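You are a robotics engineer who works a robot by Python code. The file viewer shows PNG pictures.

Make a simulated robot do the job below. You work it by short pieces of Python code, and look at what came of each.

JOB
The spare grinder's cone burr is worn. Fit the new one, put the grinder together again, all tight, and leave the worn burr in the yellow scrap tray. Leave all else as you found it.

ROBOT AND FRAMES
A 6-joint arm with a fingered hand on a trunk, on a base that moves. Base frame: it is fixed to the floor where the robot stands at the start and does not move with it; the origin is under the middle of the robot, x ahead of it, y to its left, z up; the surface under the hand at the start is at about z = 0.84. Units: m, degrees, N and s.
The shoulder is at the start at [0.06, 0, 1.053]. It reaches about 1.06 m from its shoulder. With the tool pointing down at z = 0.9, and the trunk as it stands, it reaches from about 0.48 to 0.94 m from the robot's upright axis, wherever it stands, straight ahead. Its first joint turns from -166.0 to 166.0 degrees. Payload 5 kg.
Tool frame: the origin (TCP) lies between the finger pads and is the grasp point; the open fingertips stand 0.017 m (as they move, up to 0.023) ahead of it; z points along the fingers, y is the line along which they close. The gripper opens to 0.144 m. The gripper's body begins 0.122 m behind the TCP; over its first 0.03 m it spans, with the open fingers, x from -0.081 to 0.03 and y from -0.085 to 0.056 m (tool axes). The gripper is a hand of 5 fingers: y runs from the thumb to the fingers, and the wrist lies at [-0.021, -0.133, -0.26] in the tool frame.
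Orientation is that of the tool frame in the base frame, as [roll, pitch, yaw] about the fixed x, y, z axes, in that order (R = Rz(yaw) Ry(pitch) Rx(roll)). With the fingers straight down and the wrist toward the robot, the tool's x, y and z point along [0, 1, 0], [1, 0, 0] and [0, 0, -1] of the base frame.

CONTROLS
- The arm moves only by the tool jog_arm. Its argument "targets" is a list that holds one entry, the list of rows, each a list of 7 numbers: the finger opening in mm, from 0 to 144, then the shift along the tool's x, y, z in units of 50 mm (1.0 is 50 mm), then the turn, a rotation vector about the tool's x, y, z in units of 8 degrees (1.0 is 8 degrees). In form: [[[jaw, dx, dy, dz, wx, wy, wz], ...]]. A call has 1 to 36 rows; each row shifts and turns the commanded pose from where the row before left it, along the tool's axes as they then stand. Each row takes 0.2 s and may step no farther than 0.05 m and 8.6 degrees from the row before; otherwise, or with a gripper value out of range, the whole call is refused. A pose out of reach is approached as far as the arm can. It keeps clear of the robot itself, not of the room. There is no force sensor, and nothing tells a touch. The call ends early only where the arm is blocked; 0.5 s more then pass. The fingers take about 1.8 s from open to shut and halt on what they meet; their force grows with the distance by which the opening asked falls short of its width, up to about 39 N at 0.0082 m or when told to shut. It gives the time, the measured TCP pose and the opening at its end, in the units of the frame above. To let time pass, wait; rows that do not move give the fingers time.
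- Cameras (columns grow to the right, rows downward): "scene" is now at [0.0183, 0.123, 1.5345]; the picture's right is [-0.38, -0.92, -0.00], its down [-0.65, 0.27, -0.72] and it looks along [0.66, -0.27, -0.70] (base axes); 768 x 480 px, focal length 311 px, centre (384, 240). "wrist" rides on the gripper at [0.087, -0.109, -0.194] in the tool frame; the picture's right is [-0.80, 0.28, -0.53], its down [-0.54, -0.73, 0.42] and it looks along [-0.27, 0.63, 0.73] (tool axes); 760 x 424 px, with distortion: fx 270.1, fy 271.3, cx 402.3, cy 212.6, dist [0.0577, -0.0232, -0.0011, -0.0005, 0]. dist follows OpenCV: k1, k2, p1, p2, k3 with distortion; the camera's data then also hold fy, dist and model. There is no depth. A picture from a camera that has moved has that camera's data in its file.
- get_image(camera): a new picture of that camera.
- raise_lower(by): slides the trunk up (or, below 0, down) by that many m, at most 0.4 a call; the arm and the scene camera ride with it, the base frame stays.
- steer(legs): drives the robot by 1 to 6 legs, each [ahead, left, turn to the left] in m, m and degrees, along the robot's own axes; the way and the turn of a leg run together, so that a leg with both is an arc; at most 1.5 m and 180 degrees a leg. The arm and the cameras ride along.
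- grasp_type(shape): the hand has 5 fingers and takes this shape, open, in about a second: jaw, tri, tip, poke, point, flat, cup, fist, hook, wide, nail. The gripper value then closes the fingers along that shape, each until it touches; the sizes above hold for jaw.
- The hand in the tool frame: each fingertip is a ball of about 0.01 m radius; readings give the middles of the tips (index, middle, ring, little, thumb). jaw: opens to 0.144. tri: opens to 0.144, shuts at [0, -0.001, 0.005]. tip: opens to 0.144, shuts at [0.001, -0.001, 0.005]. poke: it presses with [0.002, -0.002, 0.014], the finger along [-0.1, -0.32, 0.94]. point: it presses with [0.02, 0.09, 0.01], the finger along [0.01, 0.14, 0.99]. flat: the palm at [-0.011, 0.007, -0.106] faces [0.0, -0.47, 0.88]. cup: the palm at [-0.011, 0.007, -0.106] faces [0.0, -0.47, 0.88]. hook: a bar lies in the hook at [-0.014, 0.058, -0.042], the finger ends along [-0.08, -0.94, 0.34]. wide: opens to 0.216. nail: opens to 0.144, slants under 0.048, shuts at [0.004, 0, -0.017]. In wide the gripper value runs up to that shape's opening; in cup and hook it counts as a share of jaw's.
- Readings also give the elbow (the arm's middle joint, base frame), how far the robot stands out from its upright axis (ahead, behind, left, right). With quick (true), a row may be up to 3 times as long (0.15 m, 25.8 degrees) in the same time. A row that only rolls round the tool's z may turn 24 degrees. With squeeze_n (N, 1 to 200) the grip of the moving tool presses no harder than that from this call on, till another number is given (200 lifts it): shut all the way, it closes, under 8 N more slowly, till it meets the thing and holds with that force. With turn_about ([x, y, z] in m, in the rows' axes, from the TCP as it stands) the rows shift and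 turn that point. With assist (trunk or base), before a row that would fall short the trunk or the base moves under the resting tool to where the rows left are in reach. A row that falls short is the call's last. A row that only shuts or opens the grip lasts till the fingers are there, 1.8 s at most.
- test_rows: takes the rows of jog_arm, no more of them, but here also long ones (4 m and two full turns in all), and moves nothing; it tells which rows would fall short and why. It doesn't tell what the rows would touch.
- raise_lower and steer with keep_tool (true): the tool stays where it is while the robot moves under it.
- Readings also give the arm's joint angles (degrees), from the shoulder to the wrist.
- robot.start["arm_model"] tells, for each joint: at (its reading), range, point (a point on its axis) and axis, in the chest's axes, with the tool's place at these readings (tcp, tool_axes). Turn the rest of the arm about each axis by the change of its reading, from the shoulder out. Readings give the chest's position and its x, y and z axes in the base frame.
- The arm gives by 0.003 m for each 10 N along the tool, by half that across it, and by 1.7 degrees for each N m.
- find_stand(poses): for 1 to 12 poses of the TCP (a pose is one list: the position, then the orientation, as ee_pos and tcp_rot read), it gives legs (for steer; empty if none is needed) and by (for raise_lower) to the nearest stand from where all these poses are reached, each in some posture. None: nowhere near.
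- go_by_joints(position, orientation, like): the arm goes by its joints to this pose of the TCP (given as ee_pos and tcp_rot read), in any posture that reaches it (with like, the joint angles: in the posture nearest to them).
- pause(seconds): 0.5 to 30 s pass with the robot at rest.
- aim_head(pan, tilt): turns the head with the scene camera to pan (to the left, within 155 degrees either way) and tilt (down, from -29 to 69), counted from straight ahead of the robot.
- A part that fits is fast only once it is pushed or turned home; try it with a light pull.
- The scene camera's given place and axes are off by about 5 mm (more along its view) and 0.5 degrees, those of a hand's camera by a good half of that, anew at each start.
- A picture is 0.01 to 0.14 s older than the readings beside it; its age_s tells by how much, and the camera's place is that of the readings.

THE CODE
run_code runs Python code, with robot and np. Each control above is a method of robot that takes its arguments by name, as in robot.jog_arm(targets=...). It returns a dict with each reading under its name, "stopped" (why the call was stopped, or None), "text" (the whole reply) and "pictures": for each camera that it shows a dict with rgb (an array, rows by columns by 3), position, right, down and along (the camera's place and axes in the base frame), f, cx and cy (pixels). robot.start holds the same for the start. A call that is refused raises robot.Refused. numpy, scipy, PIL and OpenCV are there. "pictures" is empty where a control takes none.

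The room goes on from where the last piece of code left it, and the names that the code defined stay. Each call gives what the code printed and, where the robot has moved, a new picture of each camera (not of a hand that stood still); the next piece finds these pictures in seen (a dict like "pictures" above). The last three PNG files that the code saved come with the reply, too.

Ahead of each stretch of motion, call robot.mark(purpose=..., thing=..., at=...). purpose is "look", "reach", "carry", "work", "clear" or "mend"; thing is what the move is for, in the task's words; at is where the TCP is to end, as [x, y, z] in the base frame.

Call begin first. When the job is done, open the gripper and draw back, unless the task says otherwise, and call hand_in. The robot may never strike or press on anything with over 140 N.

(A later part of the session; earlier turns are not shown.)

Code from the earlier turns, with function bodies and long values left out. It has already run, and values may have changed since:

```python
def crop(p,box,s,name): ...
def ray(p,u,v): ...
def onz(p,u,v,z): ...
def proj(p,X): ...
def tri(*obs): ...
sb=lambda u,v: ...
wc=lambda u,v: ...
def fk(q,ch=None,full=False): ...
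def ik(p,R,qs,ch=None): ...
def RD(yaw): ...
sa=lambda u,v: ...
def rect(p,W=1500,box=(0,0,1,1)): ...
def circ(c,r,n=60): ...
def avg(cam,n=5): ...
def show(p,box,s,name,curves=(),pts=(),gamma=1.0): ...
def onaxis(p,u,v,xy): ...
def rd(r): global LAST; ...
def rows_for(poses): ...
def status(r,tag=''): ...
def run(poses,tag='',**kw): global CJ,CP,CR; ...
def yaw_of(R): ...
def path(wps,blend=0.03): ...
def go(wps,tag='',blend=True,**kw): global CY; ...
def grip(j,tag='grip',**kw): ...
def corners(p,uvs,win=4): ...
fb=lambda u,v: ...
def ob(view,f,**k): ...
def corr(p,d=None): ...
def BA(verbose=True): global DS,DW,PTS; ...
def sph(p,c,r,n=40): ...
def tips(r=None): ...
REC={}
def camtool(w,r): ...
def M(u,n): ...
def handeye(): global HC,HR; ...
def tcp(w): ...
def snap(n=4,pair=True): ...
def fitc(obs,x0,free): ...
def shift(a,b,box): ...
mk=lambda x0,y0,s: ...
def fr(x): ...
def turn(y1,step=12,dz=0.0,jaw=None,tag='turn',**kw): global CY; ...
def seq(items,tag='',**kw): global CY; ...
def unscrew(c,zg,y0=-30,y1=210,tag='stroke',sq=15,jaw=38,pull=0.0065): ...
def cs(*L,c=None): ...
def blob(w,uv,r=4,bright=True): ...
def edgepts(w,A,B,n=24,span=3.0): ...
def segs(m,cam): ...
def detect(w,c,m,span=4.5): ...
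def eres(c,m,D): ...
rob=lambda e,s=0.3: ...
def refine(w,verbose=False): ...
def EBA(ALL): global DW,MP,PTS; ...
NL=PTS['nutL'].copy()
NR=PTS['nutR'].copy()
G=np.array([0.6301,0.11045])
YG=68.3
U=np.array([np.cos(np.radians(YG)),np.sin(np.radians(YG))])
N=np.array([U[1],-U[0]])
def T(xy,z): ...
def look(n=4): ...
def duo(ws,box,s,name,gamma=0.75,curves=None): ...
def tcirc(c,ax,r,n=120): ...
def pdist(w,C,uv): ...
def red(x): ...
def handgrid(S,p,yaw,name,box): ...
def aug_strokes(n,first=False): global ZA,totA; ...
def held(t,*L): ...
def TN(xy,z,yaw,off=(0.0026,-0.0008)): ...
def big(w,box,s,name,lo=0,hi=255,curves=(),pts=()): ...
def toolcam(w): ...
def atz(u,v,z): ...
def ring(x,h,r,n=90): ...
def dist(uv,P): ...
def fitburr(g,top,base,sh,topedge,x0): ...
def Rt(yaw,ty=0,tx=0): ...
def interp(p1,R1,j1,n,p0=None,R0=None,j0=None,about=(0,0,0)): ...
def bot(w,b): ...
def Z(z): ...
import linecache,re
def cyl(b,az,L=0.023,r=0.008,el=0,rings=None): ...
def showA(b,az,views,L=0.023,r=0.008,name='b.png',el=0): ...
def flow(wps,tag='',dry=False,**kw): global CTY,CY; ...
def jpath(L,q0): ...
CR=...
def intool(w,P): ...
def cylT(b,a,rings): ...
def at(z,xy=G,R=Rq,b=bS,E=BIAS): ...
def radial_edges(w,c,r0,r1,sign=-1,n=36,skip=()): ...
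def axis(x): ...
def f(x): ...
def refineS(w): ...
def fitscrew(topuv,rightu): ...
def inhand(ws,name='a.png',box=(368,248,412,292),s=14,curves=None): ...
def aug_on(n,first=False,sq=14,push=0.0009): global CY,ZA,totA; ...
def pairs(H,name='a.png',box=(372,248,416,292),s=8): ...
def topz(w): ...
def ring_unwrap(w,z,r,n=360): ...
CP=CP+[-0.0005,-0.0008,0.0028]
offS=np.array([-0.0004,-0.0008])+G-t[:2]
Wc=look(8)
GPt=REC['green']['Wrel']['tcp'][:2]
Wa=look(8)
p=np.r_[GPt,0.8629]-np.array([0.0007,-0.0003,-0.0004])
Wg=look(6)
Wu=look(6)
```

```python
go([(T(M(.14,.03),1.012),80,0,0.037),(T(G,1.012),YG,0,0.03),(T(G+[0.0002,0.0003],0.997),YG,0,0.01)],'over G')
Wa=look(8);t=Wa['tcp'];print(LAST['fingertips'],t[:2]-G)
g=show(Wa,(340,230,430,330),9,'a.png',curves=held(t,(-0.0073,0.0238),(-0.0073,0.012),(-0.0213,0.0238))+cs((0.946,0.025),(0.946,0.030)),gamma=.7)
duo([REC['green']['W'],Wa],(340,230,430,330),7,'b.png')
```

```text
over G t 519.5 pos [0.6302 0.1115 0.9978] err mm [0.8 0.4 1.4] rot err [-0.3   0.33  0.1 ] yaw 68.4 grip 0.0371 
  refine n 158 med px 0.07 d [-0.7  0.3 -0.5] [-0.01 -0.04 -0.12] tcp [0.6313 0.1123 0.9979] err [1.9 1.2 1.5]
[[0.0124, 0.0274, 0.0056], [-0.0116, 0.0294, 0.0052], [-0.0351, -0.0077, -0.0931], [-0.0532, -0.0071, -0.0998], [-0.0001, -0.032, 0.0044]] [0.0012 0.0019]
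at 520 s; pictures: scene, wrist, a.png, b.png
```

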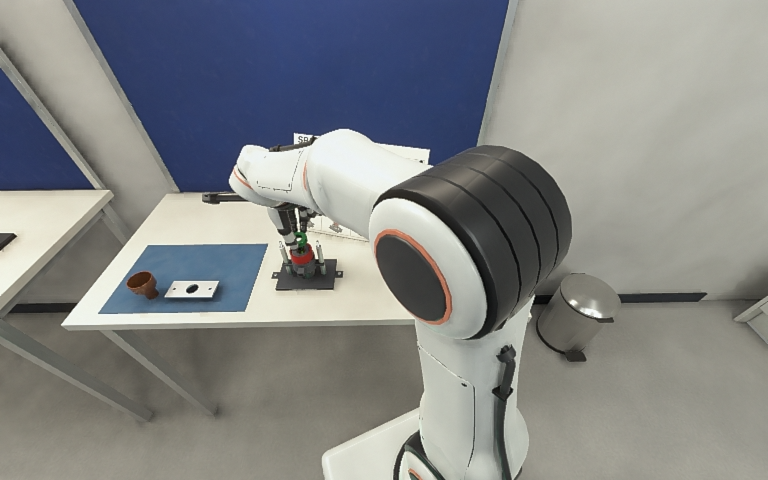

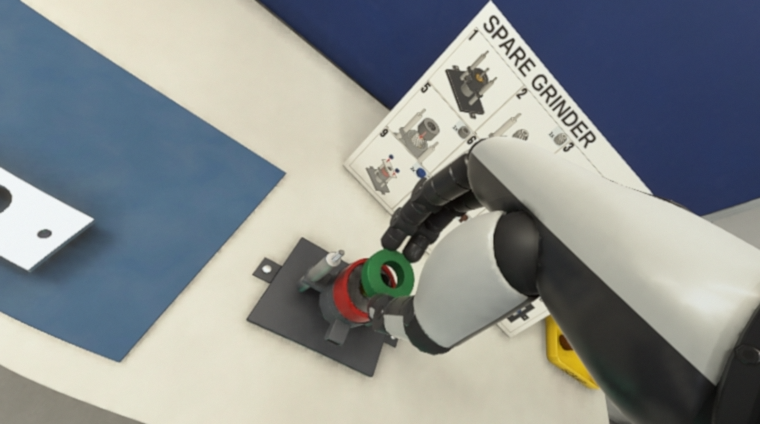

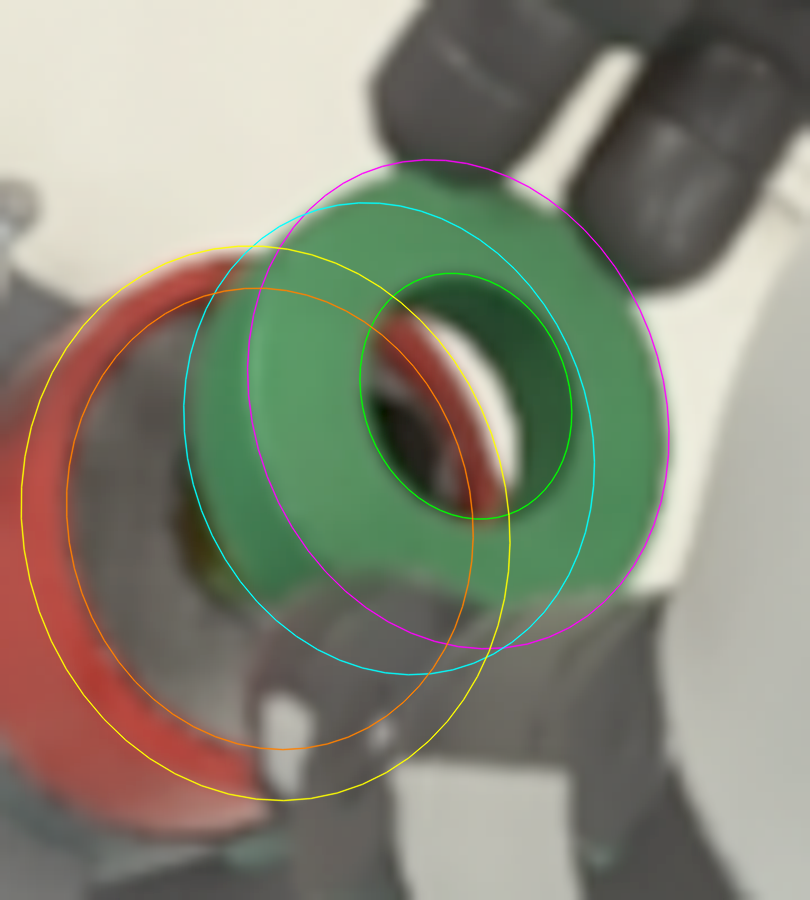

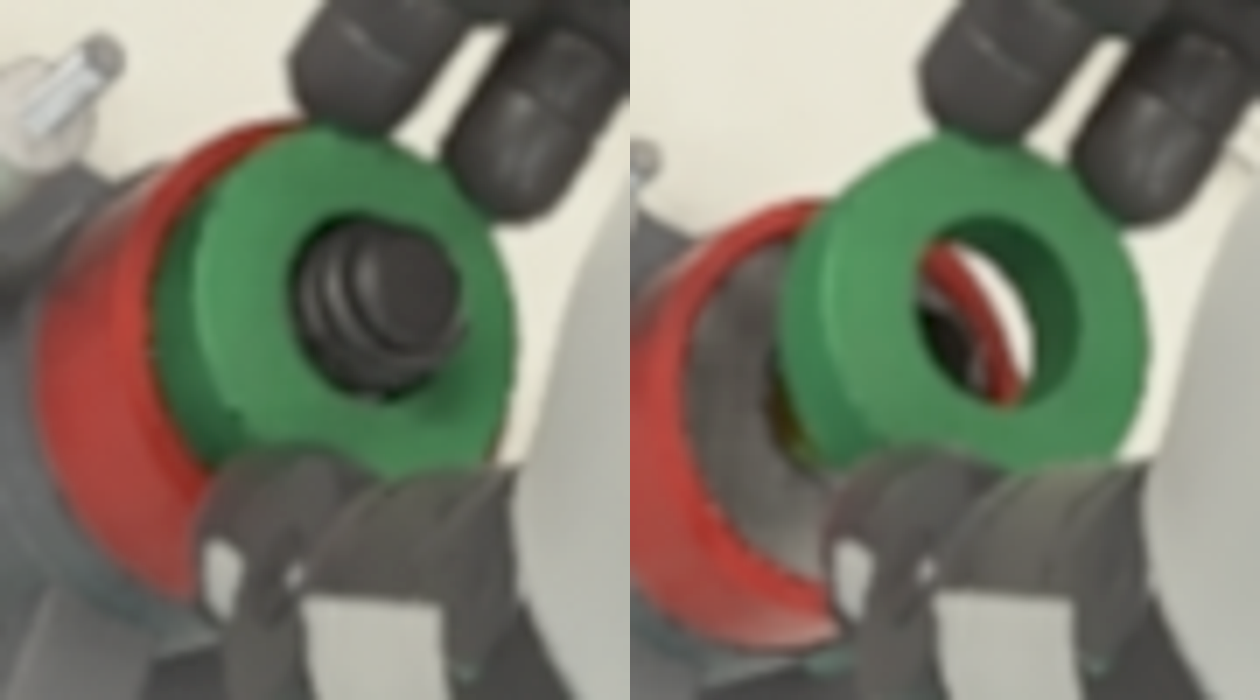

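```python
TG=np.array([0.6307,0.1107]);p=np.r_[TG-[0.0012,0.0007],0]
run([(Z(z),CR,0) for z in (0.993,0.986,0.978,0.972,0.969)],'down')
Wb=look(6);print(Wb['tcp'][:2]-TG,LAST['fingertips'])
duo([Wa,Wb],(340,230,430,330),7,'b.png')
```

```text
down t 520.8 pos [0.6314 0.1091 0.9694] err mm [ 1.9 -0.9  0.4] rot err [-0.17  0.39 -0.1 ] yaw 68.2 grip 0.0376 
  refine n 154 med px 0.07 d [-0.2 -0.7 -0.9] [-0.02 -0.04 -0.05] tcp [0.631  0.1102 0.9695] err [1.5 0.2 0.5]
[ 0.0003 -0.0005] [[0.0124, 0.0271, 0.0055], [-0.0135, 0.0294, 0.0044], [-0.0358, -0.0056, -0.0926], [-0.0532, -0.0071, -0.0998], [0.001, -0.0321, 0.0038]]
at 521 s; pictures: scene, wrist, b.png
```

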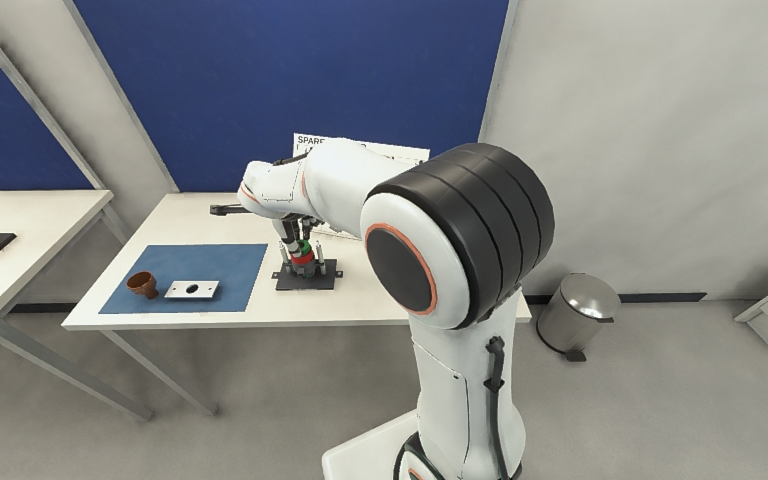

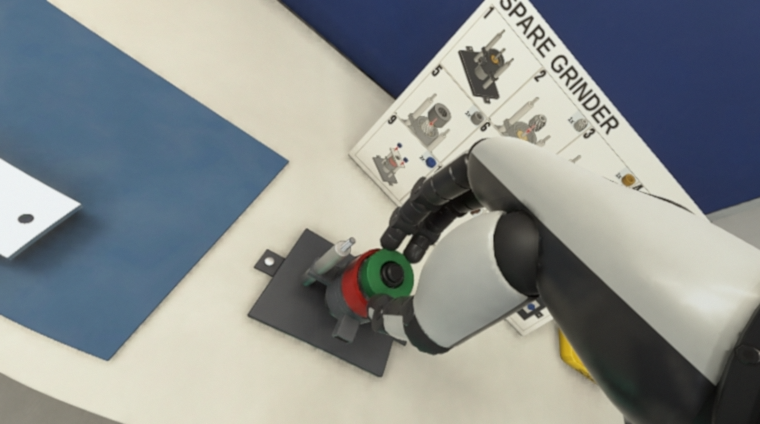

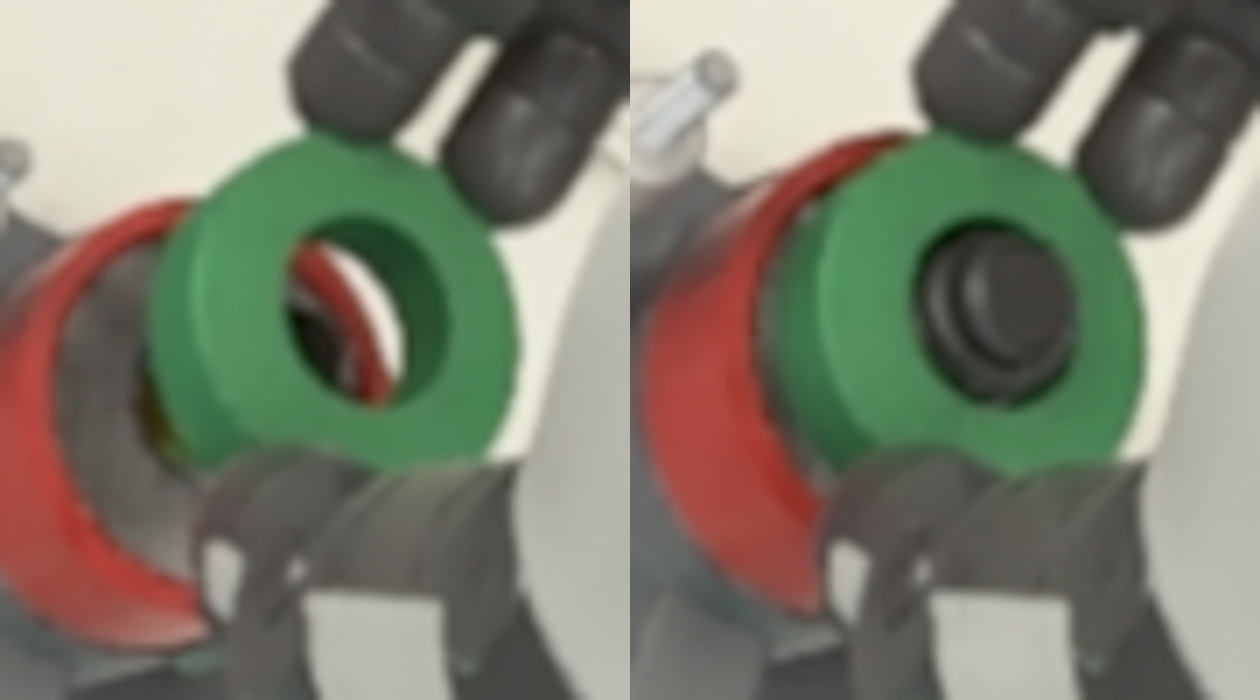

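```python
p=CP+[-0.0004,0.0,0]
robot.mark(purpose='work',thing='green ring of the grinder',at=[*map(float,G),0.965])
run([(Z(z),CR,0) for z in (0.967,0.965,0.963)],'seat')
Wc=look(8);print(LAST['fingertips'])
duo([REC['green']['W'],Wc],(340,230,430,330),8,'a.png',curves=[cs((0.958,0.0238),(0.946,0.030))]*2)
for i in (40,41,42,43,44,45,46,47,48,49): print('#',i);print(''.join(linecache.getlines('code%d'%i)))
```

```text
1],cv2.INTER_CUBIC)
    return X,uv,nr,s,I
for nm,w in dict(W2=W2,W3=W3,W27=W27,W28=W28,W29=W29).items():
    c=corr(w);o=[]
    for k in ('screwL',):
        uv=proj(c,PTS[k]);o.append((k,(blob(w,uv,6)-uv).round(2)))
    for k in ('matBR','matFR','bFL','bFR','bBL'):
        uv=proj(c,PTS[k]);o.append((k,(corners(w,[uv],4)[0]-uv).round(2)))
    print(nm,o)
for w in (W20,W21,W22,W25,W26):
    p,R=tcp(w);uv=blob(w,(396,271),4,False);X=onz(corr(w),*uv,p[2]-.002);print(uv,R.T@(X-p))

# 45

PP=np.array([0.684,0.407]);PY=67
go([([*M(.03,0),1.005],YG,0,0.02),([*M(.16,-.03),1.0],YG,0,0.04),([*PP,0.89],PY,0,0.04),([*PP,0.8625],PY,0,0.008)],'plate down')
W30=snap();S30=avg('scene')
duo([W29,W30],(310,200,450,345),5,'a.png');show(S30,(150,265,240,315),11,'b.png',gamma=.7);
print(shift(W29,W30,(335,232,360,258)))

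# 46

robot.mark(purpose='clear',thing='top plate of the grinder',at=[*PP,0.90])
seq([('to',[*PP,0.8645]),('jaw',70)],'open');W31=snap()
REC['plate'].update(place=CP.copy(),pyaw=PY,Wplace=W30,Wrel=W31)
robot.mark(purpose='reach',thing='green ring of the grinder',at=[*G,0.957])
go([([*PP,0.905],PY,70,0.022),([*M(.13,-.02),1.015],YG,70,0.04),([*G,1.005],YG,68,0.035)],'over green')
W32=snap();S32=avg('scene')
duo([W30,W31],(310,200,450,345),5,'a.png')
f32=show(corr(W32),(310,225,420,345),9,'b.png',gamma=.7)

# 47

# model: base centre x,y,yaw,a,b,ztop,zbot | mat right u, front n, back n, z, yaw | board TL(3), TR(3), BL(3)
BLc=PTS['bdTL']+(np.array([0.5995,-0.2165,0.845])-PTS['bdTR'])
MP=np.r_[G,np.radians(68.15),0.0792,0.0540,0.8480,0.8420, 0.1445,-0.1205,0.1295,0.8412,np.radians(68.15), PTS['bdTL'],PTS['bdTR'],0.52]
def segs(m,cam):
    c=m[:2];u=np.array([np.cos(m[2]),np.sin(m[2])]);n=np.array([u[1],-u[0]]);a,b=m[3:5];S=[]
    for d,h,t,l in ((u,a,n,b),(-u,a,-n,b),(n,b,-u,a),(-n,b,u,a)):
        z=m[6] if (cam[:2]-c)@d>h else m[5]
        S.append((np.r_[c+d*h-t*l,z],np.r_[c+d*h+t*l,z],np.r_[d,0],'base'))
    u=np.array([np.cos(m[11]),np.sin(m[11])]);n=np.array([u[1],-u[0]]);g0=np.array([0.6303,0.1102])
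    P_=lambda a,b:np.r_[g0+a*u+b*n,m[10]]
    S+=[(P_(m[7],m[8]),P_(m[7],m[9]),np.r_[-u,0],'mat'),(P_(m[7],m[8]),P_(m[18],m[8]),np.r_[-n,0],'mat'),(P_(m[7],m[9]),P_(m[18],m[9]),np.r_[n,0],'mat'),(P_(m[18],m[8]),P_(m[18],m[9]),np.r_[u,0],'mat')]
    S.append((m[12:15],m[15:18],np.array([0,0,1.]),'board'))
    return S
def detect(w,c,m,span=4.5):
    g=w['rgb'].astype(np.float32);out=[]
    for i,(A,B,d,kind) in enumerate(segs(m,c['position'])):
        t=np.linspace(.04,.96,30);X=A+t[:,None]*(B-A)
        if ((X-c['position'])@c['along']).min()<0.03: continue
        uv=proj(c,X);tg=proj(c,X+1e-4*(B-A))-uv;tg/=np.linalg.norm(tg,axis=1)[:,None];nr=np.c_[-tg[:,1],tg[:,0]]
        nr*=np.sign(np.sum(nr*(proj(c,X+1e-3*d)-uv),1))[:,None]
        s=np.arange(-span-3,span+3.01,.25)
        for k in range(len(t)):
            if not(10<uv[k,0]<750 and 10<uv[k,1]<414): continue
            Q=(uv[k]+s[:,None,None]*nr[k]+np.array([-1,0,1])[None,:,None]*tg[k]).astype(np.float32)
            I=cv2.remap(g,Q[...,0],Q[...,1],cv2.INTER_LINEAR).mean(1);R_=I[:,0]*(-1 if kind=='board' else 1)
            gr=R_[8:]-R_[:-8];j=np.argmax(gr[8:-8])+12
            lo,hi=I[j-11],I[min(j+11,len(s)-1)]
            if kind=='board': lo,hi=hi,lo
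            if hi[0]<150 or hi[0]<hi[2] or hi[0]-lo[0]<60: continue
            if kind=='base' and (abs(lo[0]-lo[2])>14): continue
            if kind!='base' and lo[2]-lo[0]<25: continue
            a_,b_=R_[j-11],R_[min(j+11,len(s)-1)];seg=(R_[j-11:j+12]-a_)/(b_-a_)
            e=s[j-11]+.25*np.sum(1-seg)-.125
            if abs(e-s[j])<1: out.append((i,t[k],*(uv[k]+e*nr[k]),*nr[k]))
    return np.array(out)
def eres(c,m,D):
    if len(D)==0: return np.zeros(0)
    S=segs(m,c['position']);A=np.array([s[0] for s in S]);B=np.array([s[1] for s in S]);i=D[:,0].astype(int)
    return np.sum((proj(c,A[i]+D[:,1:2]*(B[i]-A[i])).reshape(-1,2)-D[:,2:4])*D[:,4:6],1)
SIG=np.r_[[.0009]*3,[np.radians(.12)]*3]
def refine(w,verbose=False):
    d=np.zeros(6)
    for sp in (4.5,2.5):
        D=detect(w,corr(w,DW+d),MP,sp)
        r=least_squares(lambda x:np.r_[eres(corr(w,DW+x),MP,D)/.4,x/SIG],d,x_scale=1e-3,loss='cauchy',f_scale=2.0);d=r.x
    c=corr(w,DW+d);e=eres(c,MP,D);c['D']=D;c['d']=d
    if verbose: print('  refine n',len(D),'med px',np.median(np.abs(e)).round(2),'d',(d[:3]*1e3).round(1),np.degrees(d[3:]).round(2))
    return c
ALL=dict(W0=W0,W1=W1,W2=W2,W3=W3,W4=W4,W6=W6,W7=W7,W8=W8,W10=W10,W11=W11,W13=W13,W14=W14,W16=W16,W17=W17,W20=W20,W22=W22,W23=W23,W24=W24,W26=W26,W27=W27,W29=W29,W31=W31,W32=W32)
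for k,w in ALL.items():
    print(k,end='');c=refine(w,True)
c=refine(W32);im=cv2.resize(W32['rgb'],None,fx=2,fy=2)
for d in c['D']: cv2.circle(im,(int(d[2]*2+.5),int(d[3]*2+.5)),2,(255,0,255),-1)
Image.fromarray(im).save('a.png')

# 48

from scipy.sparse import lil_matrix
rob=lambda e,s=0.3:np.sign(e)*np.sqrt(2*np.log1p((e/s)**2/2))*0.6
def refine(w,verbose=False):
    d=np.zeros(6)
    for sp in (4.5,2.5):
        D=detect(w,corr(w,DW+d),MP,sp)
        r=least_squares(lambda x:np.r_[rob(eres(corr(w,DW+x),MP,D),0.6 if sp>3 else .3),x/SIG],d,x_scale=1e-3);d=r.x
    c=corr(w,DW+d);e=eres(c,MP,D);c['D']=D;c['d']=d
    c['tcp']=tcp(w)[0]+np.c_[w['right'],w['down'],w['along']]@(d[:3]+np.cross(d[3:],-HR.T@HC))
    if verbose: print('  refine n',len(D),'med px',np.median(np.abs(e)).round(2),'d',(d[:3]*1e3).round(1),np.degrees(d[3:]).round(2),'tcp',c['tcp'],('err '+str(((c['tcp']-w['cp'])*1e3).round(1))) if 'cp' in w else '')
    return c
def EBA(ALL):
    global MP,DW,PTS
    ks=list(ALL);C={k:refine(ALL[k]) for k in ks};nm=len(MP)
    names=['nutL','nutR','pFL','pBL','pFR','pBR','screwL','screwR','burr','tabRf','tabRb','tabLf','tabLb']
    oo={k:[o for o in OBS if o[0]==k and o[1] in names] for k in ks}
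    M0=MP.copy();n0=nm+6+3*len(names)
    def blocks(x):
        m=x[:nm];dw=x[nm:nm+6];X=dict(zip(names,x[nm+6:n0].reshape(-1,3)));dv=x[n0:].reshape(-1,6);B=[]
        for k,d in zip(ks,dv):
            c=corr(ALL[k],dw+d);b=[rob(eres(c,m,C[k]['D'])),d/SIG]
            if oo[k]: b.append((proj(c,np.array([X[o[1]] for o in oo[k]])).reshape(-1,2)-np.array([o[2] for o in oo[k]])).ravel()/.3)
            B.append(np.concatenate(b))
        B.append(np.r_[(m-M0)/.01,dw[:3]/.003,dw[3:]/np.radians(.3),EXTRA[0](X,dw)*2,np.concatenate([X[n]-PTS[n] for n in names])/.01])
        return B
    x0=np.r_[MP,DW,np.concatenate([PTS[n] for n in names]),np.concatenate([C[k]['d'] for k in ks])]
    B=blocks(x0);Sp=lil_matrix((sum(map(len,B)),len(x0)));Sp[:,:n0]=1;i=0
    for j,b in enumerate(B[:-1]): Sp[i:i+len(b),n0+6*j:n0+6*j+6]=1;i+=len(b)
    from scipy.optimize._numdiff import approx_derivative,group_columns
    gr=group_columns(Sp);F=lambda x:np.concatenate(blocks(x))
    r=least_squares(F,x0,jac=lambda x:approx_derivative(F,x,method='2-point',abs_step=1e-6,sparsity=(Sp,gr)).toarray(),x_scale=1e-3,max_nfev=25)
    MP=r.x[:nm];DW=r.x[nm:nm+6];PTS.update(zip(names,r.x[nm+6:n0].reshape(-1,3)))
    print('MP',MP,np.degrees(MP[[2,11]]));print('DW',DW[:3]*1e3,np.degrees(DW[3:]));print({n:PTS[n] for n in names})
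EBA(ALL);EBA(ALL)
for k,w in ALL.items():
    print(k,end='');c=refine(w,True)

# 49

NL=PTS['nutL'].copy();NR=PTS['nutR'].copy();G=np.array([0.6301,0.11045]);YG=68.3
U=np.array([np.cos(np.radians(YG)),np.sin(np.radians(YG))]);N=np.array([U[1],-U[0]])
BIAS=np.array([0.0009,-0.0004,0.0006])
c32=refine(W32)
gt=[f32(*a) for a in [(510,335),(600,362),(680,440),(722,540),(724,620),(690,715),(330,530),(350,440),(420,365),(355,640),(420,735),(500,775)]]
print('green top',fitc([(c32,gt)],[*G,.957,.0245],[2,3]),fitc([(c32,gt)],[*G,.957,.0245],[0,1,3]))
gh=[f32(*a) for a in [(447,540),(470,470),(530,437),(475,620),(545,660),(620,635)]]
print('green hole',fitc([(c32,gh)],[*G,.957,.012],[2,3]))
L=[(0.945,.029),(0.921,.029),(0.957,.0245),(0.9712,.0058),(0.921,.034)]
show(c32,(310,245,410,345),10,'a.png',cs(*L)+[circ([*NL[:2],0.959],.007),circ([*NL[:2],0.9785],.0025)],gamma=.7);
at 522 s; pictures: scene, wrist, a.png
```

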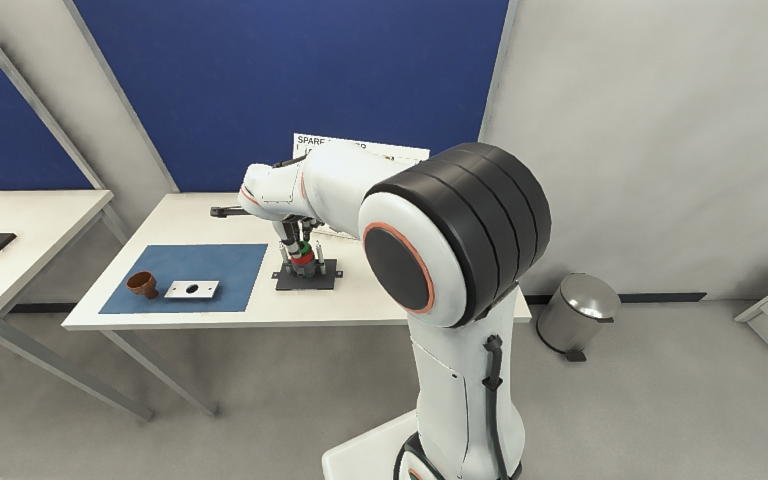

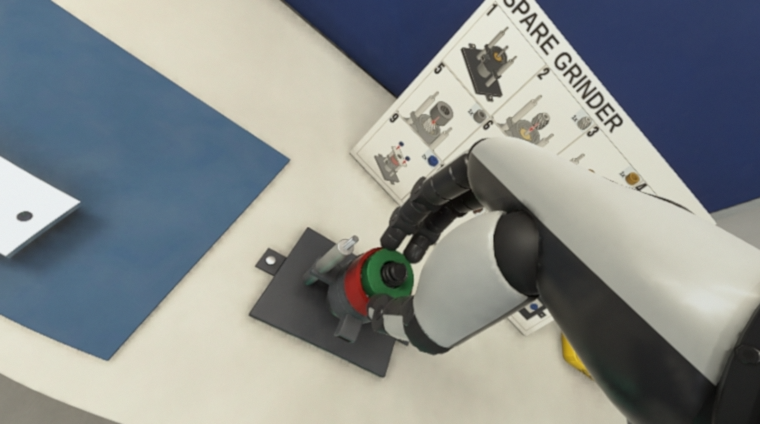

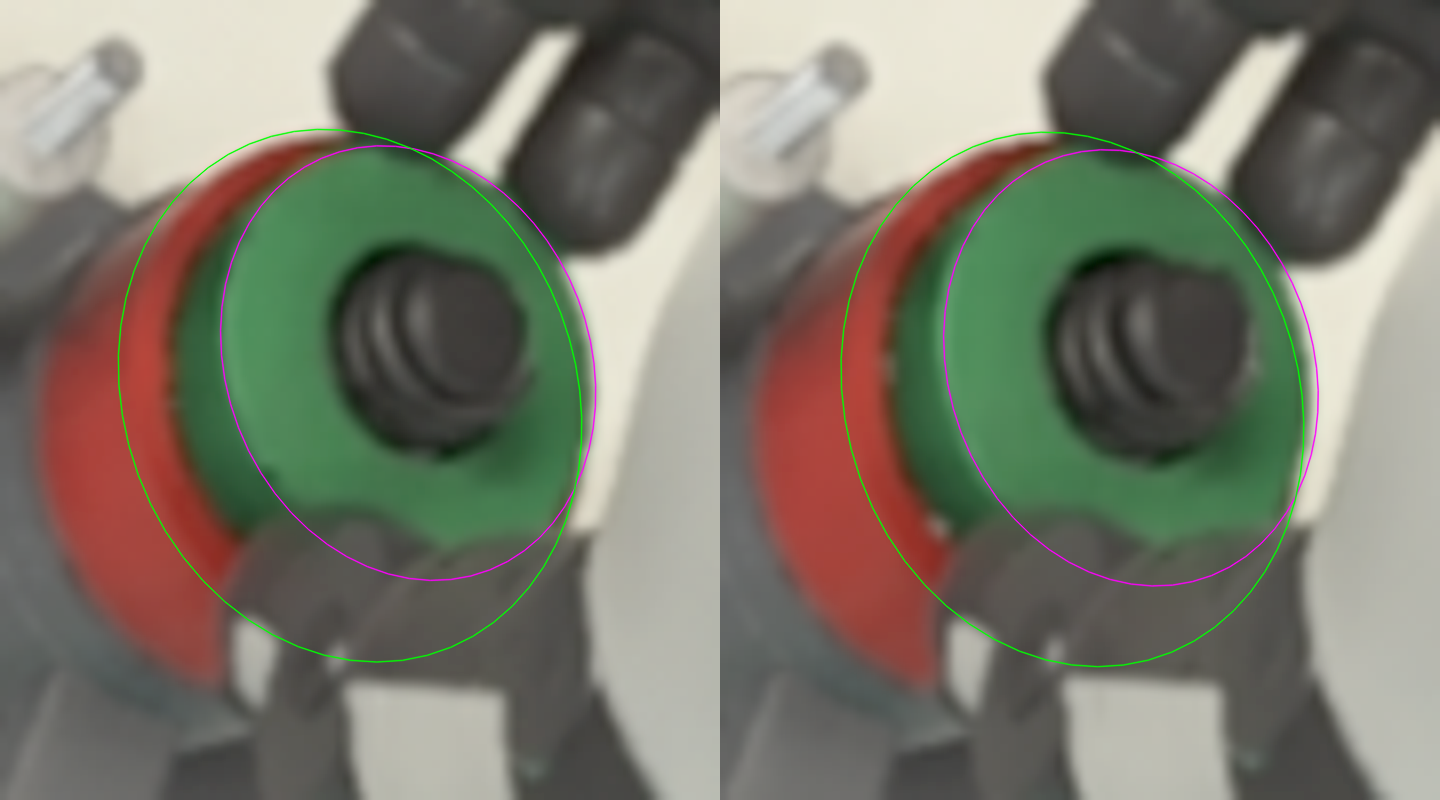

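```python
print(Wc['tcp'],Wc['tcp']-Wc['cp']);REC['green']['Wback']=Wc
robot.mark(purpose='clear',thing='green ring of the grinder',at=[*map(float,G),1.0])
p=CP.copy();run([(Z(0.9648),CR,0),(Z(0.9648),CR,64)],'open')
PP=np.array([0.6847,0.4068])
robot.mark(purpose='reach',thing='top plate of the grinder',at=[*map(float,PP),0.8645])
go([(Z(1.006),YG,66,0.02),(T(M(.12,-.01),1.006),YG,72,0.04),(T(PP,0.91),67,74,0.038),(T(PP,0.892),67,74,0.012)],'over plate')
Wa=look(8)
g=show(Wa,(290,195,470,365),5,'a.png',gamma=.9)
```

```text
[0.631  0.1108 0.9651] [0.0019 0.0008 0.0021]
open t 523.7 pos [0.6303 0.1097 0.9661] err mm [ 1.2 -0.3  1.3] rot err [-0.04  0.45  0.1 ] yaw 68.4 grip 0.063 
over plate t 527.0 pos [0.6872 0.4064 0.8914] err mm [ 3.4 -0.8 -0. ] rot err [-0.2  0.3 -0.1] yaw 66.9 grip 0.0722 
  refine n 145 med px 0.09 d [-0.7 -0.2 -0.6] [ 0.   -0.   -0.03] tcp [0.6865 0.4066 0.8902] err [ 2.7 -0.6 -1.2]
at 527 s; pictures: scene, wrist, a.png
```

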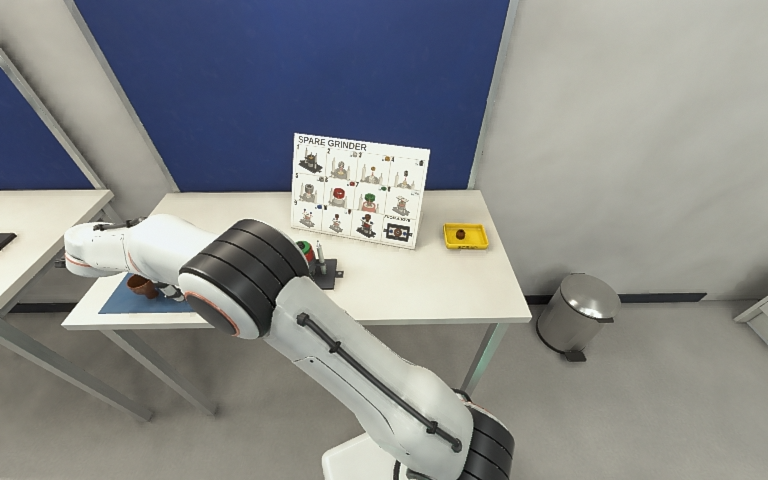

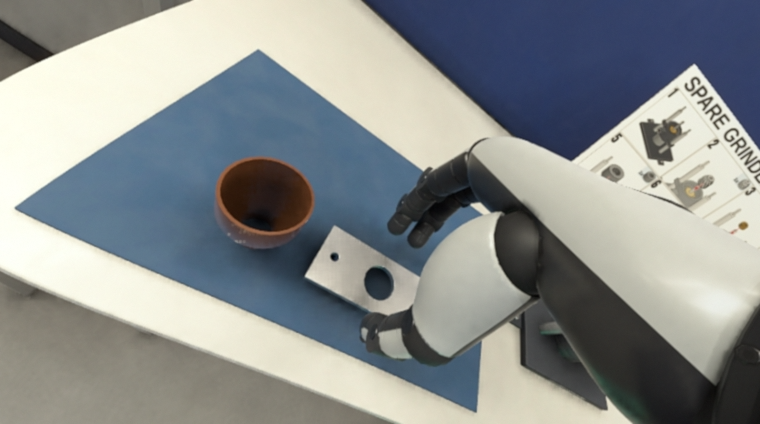

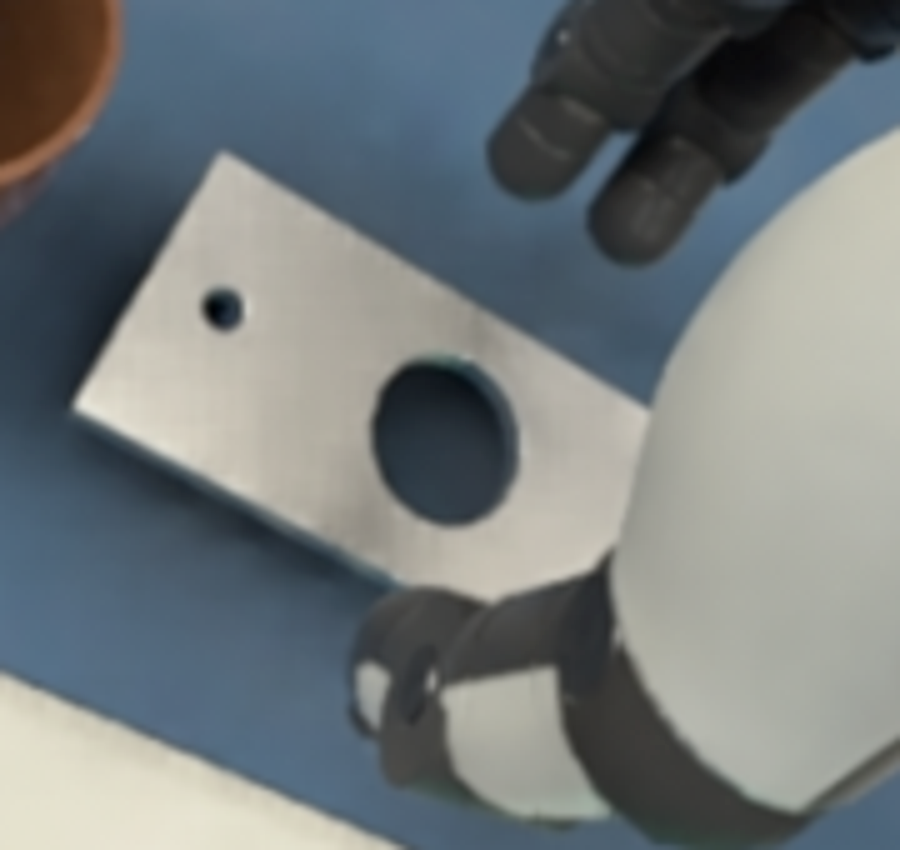

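```python
def platepose(w,g,z,big_pts,small,edges=()):
    x,e=fitc([(w,[g(*q) for q in big_pts])],[*w['tcp'][:2],z,0.0155],[0,1,3]);h=onz(w,*g(*small),z)
    d=h[:2]-x[:2];print('centre',x.round(4),e,'hole',h.round(4),'dist',np.linalg.norm(d).round(4),'yaw',np.degrees(np.arctan2(d[1],d[0])).round(2))
    for a,b in edges:
        d=onz(w,*g(*a),z)-onz(w,*g(*b),z);print('  edge yaw',np.degrees(np.arctan2(d[1],d[0])).round(2))
    return x,h
x,h=platepose(Wa,g,0.862,[(370,430),(385,378),(435,353),(485,375),(517,440),(500,505),(455,526),(400,502)],(223,309),[((224,150),(648,408)),((75,405),(395,580))])
E=np.array([0.0022,-0.0004,-0.0004])
p=np.r_[x[:2],0.8640]-E
go([(p,67,70,0.01)],'at plate');Wo=look(4)
run([(p,CR,0)],'grip',squeeze_n=14);Wg=look(6);print(LAST['fingertips'])
duo([REC['plate']['W'],Wg],(310,200,450,345),5,'a.png')
```

```text
centre [0.6836 0.4082 0.862  0.0156] [-0.21  0.31  0.23 -0.3  -0.24  0.39  0.13 -0.31] hole [0.7023 0.4522 0.862 ] dist 0.0478 yaw 67.04
  edge yaw 67.31
  edge yaw 66.44
at plate t 528.1 pos [0.683  0.4077 0.8642] err mm [ 1.6 -0.9 -0.2] rot err [-0.2  0.3 -0.1] yaw 66.9 grip 0.071 
  refine n 132 med px 0.09 d [-0.6  1.1 -0.6] [-0.04  0.01 -0.02] tcp [0.6832 0.409  0.8632] err [ 1.8  0.4 -1.2]
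grip t 529.4 pos [0.683  0.4077 0.8641] err mm [ 1.6 -0.9 -0.3] rot err [-0.2  0.3 -0.1] yaw 66.9 grip 0.0481 
  refine n 134 med px 0.09 d [-0.6  1.1 -0.6] [-0.04  0.01 -0.02] tcp [0.6832 0.4089 0.8631] err [ 1.7  0.3 -1.3]
[[0.0118, 0.0335, 0.0051], [-0.0133, 0.0333, 0.0052], [-0.0351, -0.0102, -0.0818], [-0.0505, -0.0106, -0.091], [0.0003, -0.0375, 0.0049]]
at 529 s; pictures: scene, wrist, a.png
```

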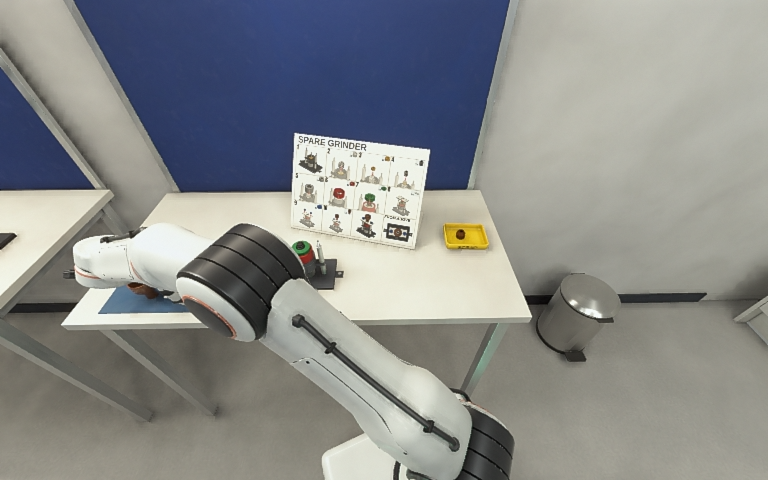

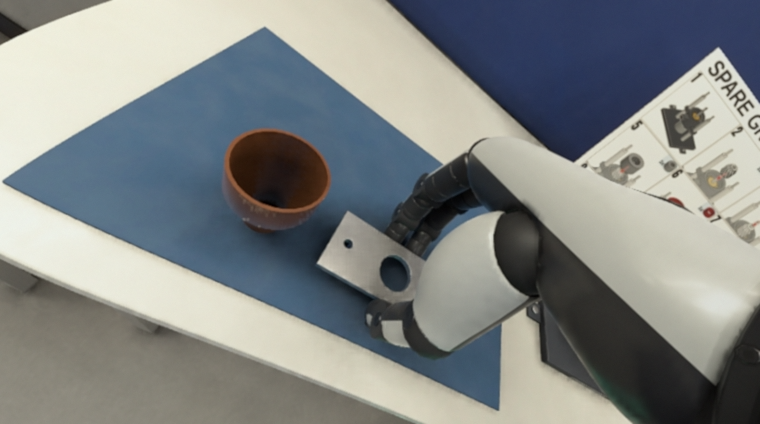

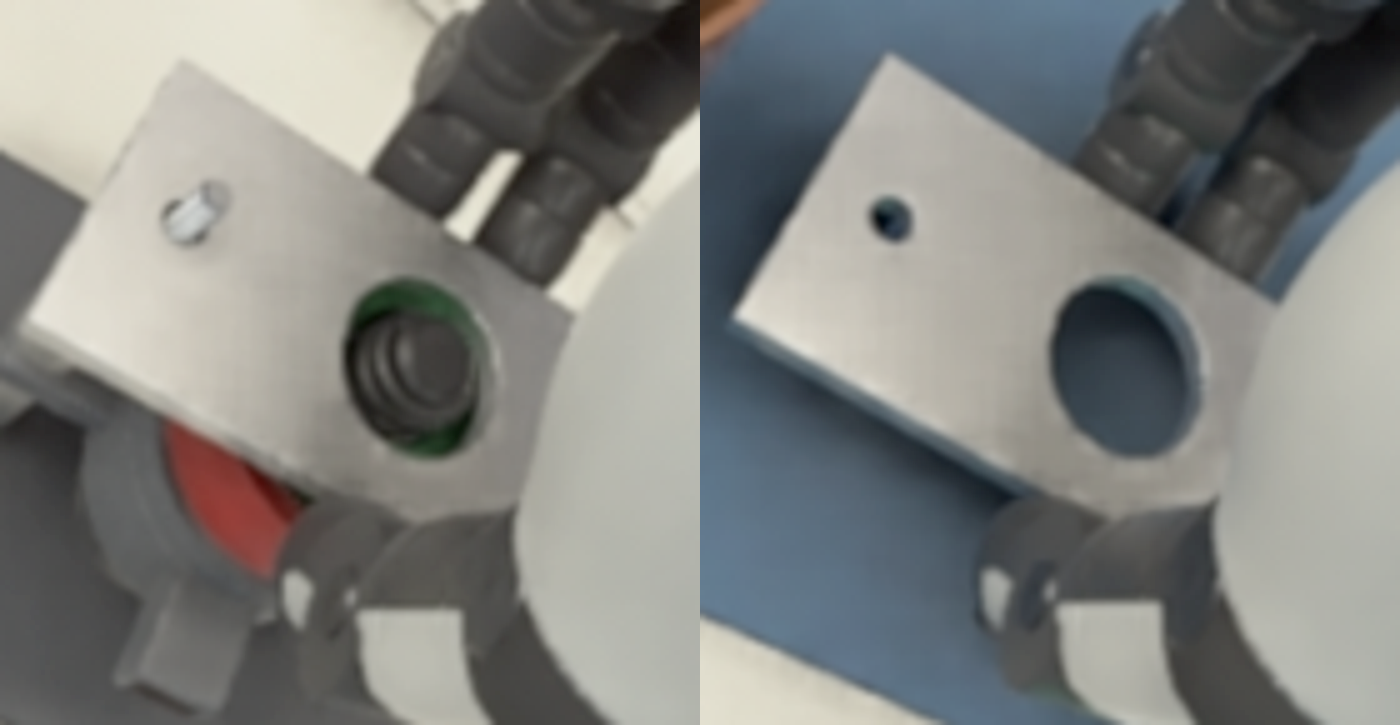

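```python
robot.mark(purpose='carry',thing='top plate of the grinder',at=[*map(float,G),0.965])
E=np.array([0.0016,0.0004,0.0007])
go([(CP+[0,0,0.025],67,0,0.009),(np.r_[M(.16,-.03),1.006],YG,0,0.035),(np.r_[G,1.006]-E,YG,0,0.033),(np.r_[G+[0.0003,0.0003],0.9875]-E,YG,0,0.01)],'over studs')
Wa=look(12);t=Wa['tcp'];print(LAST['fingertips'],t[:2]-G);zp=t[2]-(Wg['tcp'][2]-0.862)
g=show(Wa,(305,200,450,345),6,'a.png',curves=cs((zp,0.0155))+cs((zp,0.0037),(0.9785,0.0025),c=NL[:2]),gamma=.9)
Sa=refineS(avg('scene',10));gS=show(Sa,(268,222,338,272),14,'b.png',curves=cs((zp,0.0037),(0.9785,0.0025),c=NR[:2])+cs((zp,0.0037),(0.9785,0.0025),c=NL[:2]))
```

```text
over studs t 532.9 pos [0.6287 0.1109 0.9878] err mm [-0.1  0.6  1. ] rot err [-0.19  0.07 -0.3 ] yaw 68.0 grip 0.0481 
  refine n 151 med px 0.07 d [-0.2  0.2 -1.7] [-0.08 -0.02 -0.05] tcp [0.6282 0.1113 0.9878] err [-0.6  0.9  1. ]
[[0.0133, 0.033, 0.0062], [-0.0125, 0.0329, 0.0052], [-0.0355, -0.0064, -0.0927], [-0.0532, -0.0079, -0.1003], [0.0013, -0.0373, 0.0041]] [-0.0019  0.0008]
  scene refine 223 0.13 [ 0.3 -0.1  0.1] [-0.04 -0.01  0.02]
at 533 s; pictures: scene, wrist, a.png, b.png
```

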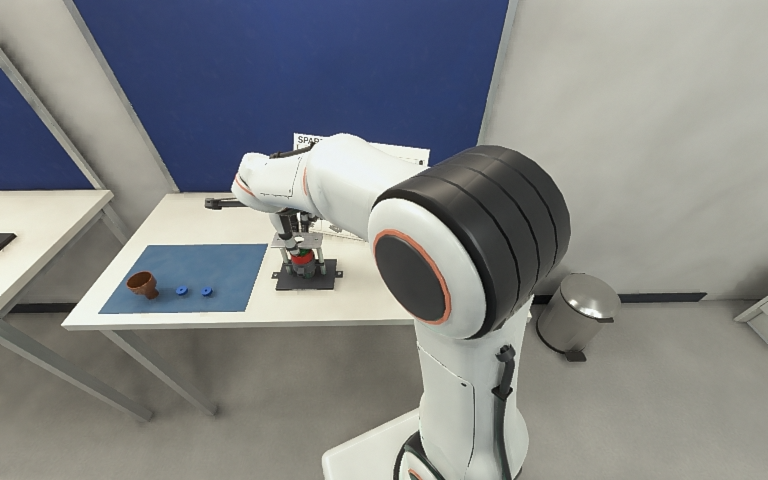

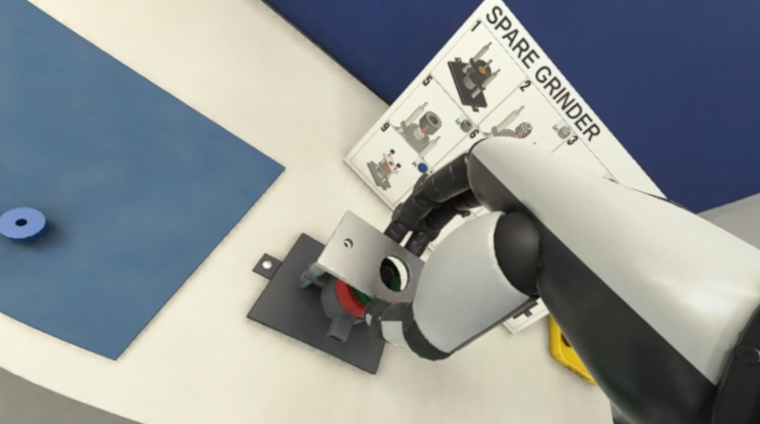

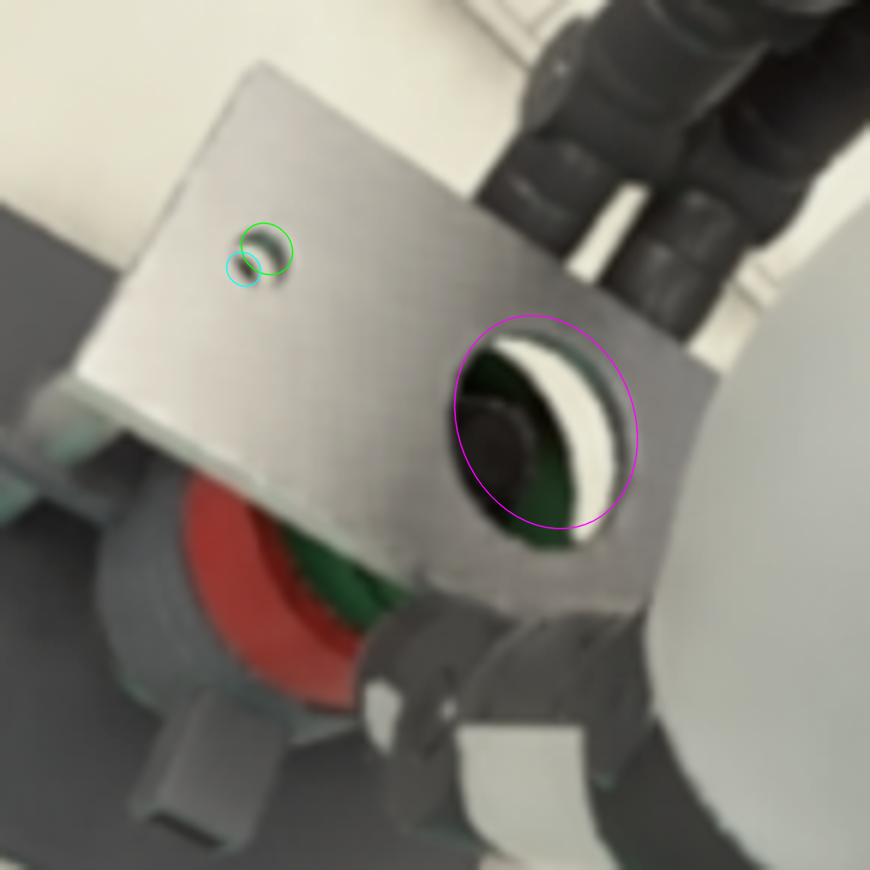

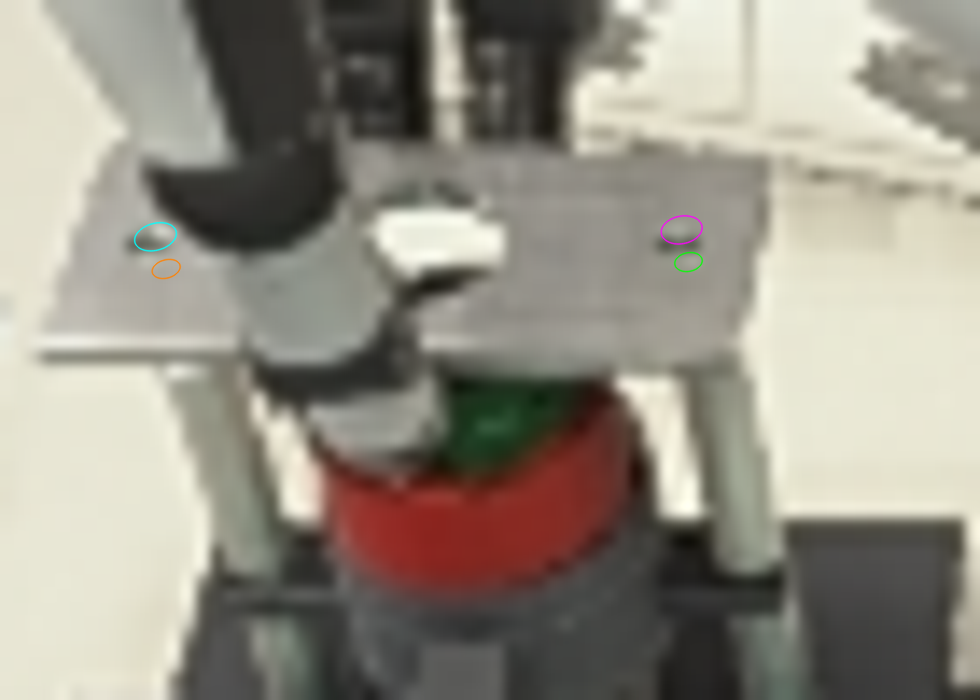

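```python
x,h=platepose(Wa,g,zp,[(448,420),(458,372),(490,340),(530,331),(590,365),(630,440),(622,505),(590,540),(548,549),(495,520),(463,475)],(260,258),[((262,60),(470,200)),((262,60),(718,378)),((78,372),(415,580))])
print(x[:2]-G,h[:2]-NL[:2],(x[:2]-G)@U,(x[:2]-G)@N,(h[:2]-NL[:2])@U,(h[:2]-NL[:2])@N, np.degrees(np.arctan2(*(NL-NR)[[1,0]])))
duo([Wg,Wa],(310,200,450,345),5,'a.png')
big(Wa,(338,233,360,255),30,'b.png',60,240,curves=cs((zp,0.0037),(0.9785,0.0025),c=NL[:2])+cs((zp,0.0037),c=h[:2]));
```

```text
centre [0.6274 0.1115 0.9868 0.0154] [ 0.07  0.4   0.27  0.25 -0.71 -0.13  0.24  0.33  0.33 -0.47 -0.59] hole [0.6463 0.1559 0.9868] dist 0.0483 yaw 66.94
  edge yaw 66.71
  edge yaw 65.62
  edge yaw 65.62
[-0.0027  0.001 ] [-0.0016  0.0009] -7.09816716727096e-05 -0.0029287260296685957 0.00022571669739791328 -0.0017940674418277728 68.253437266873
at 533 s; pictures: a.png, b.png
```

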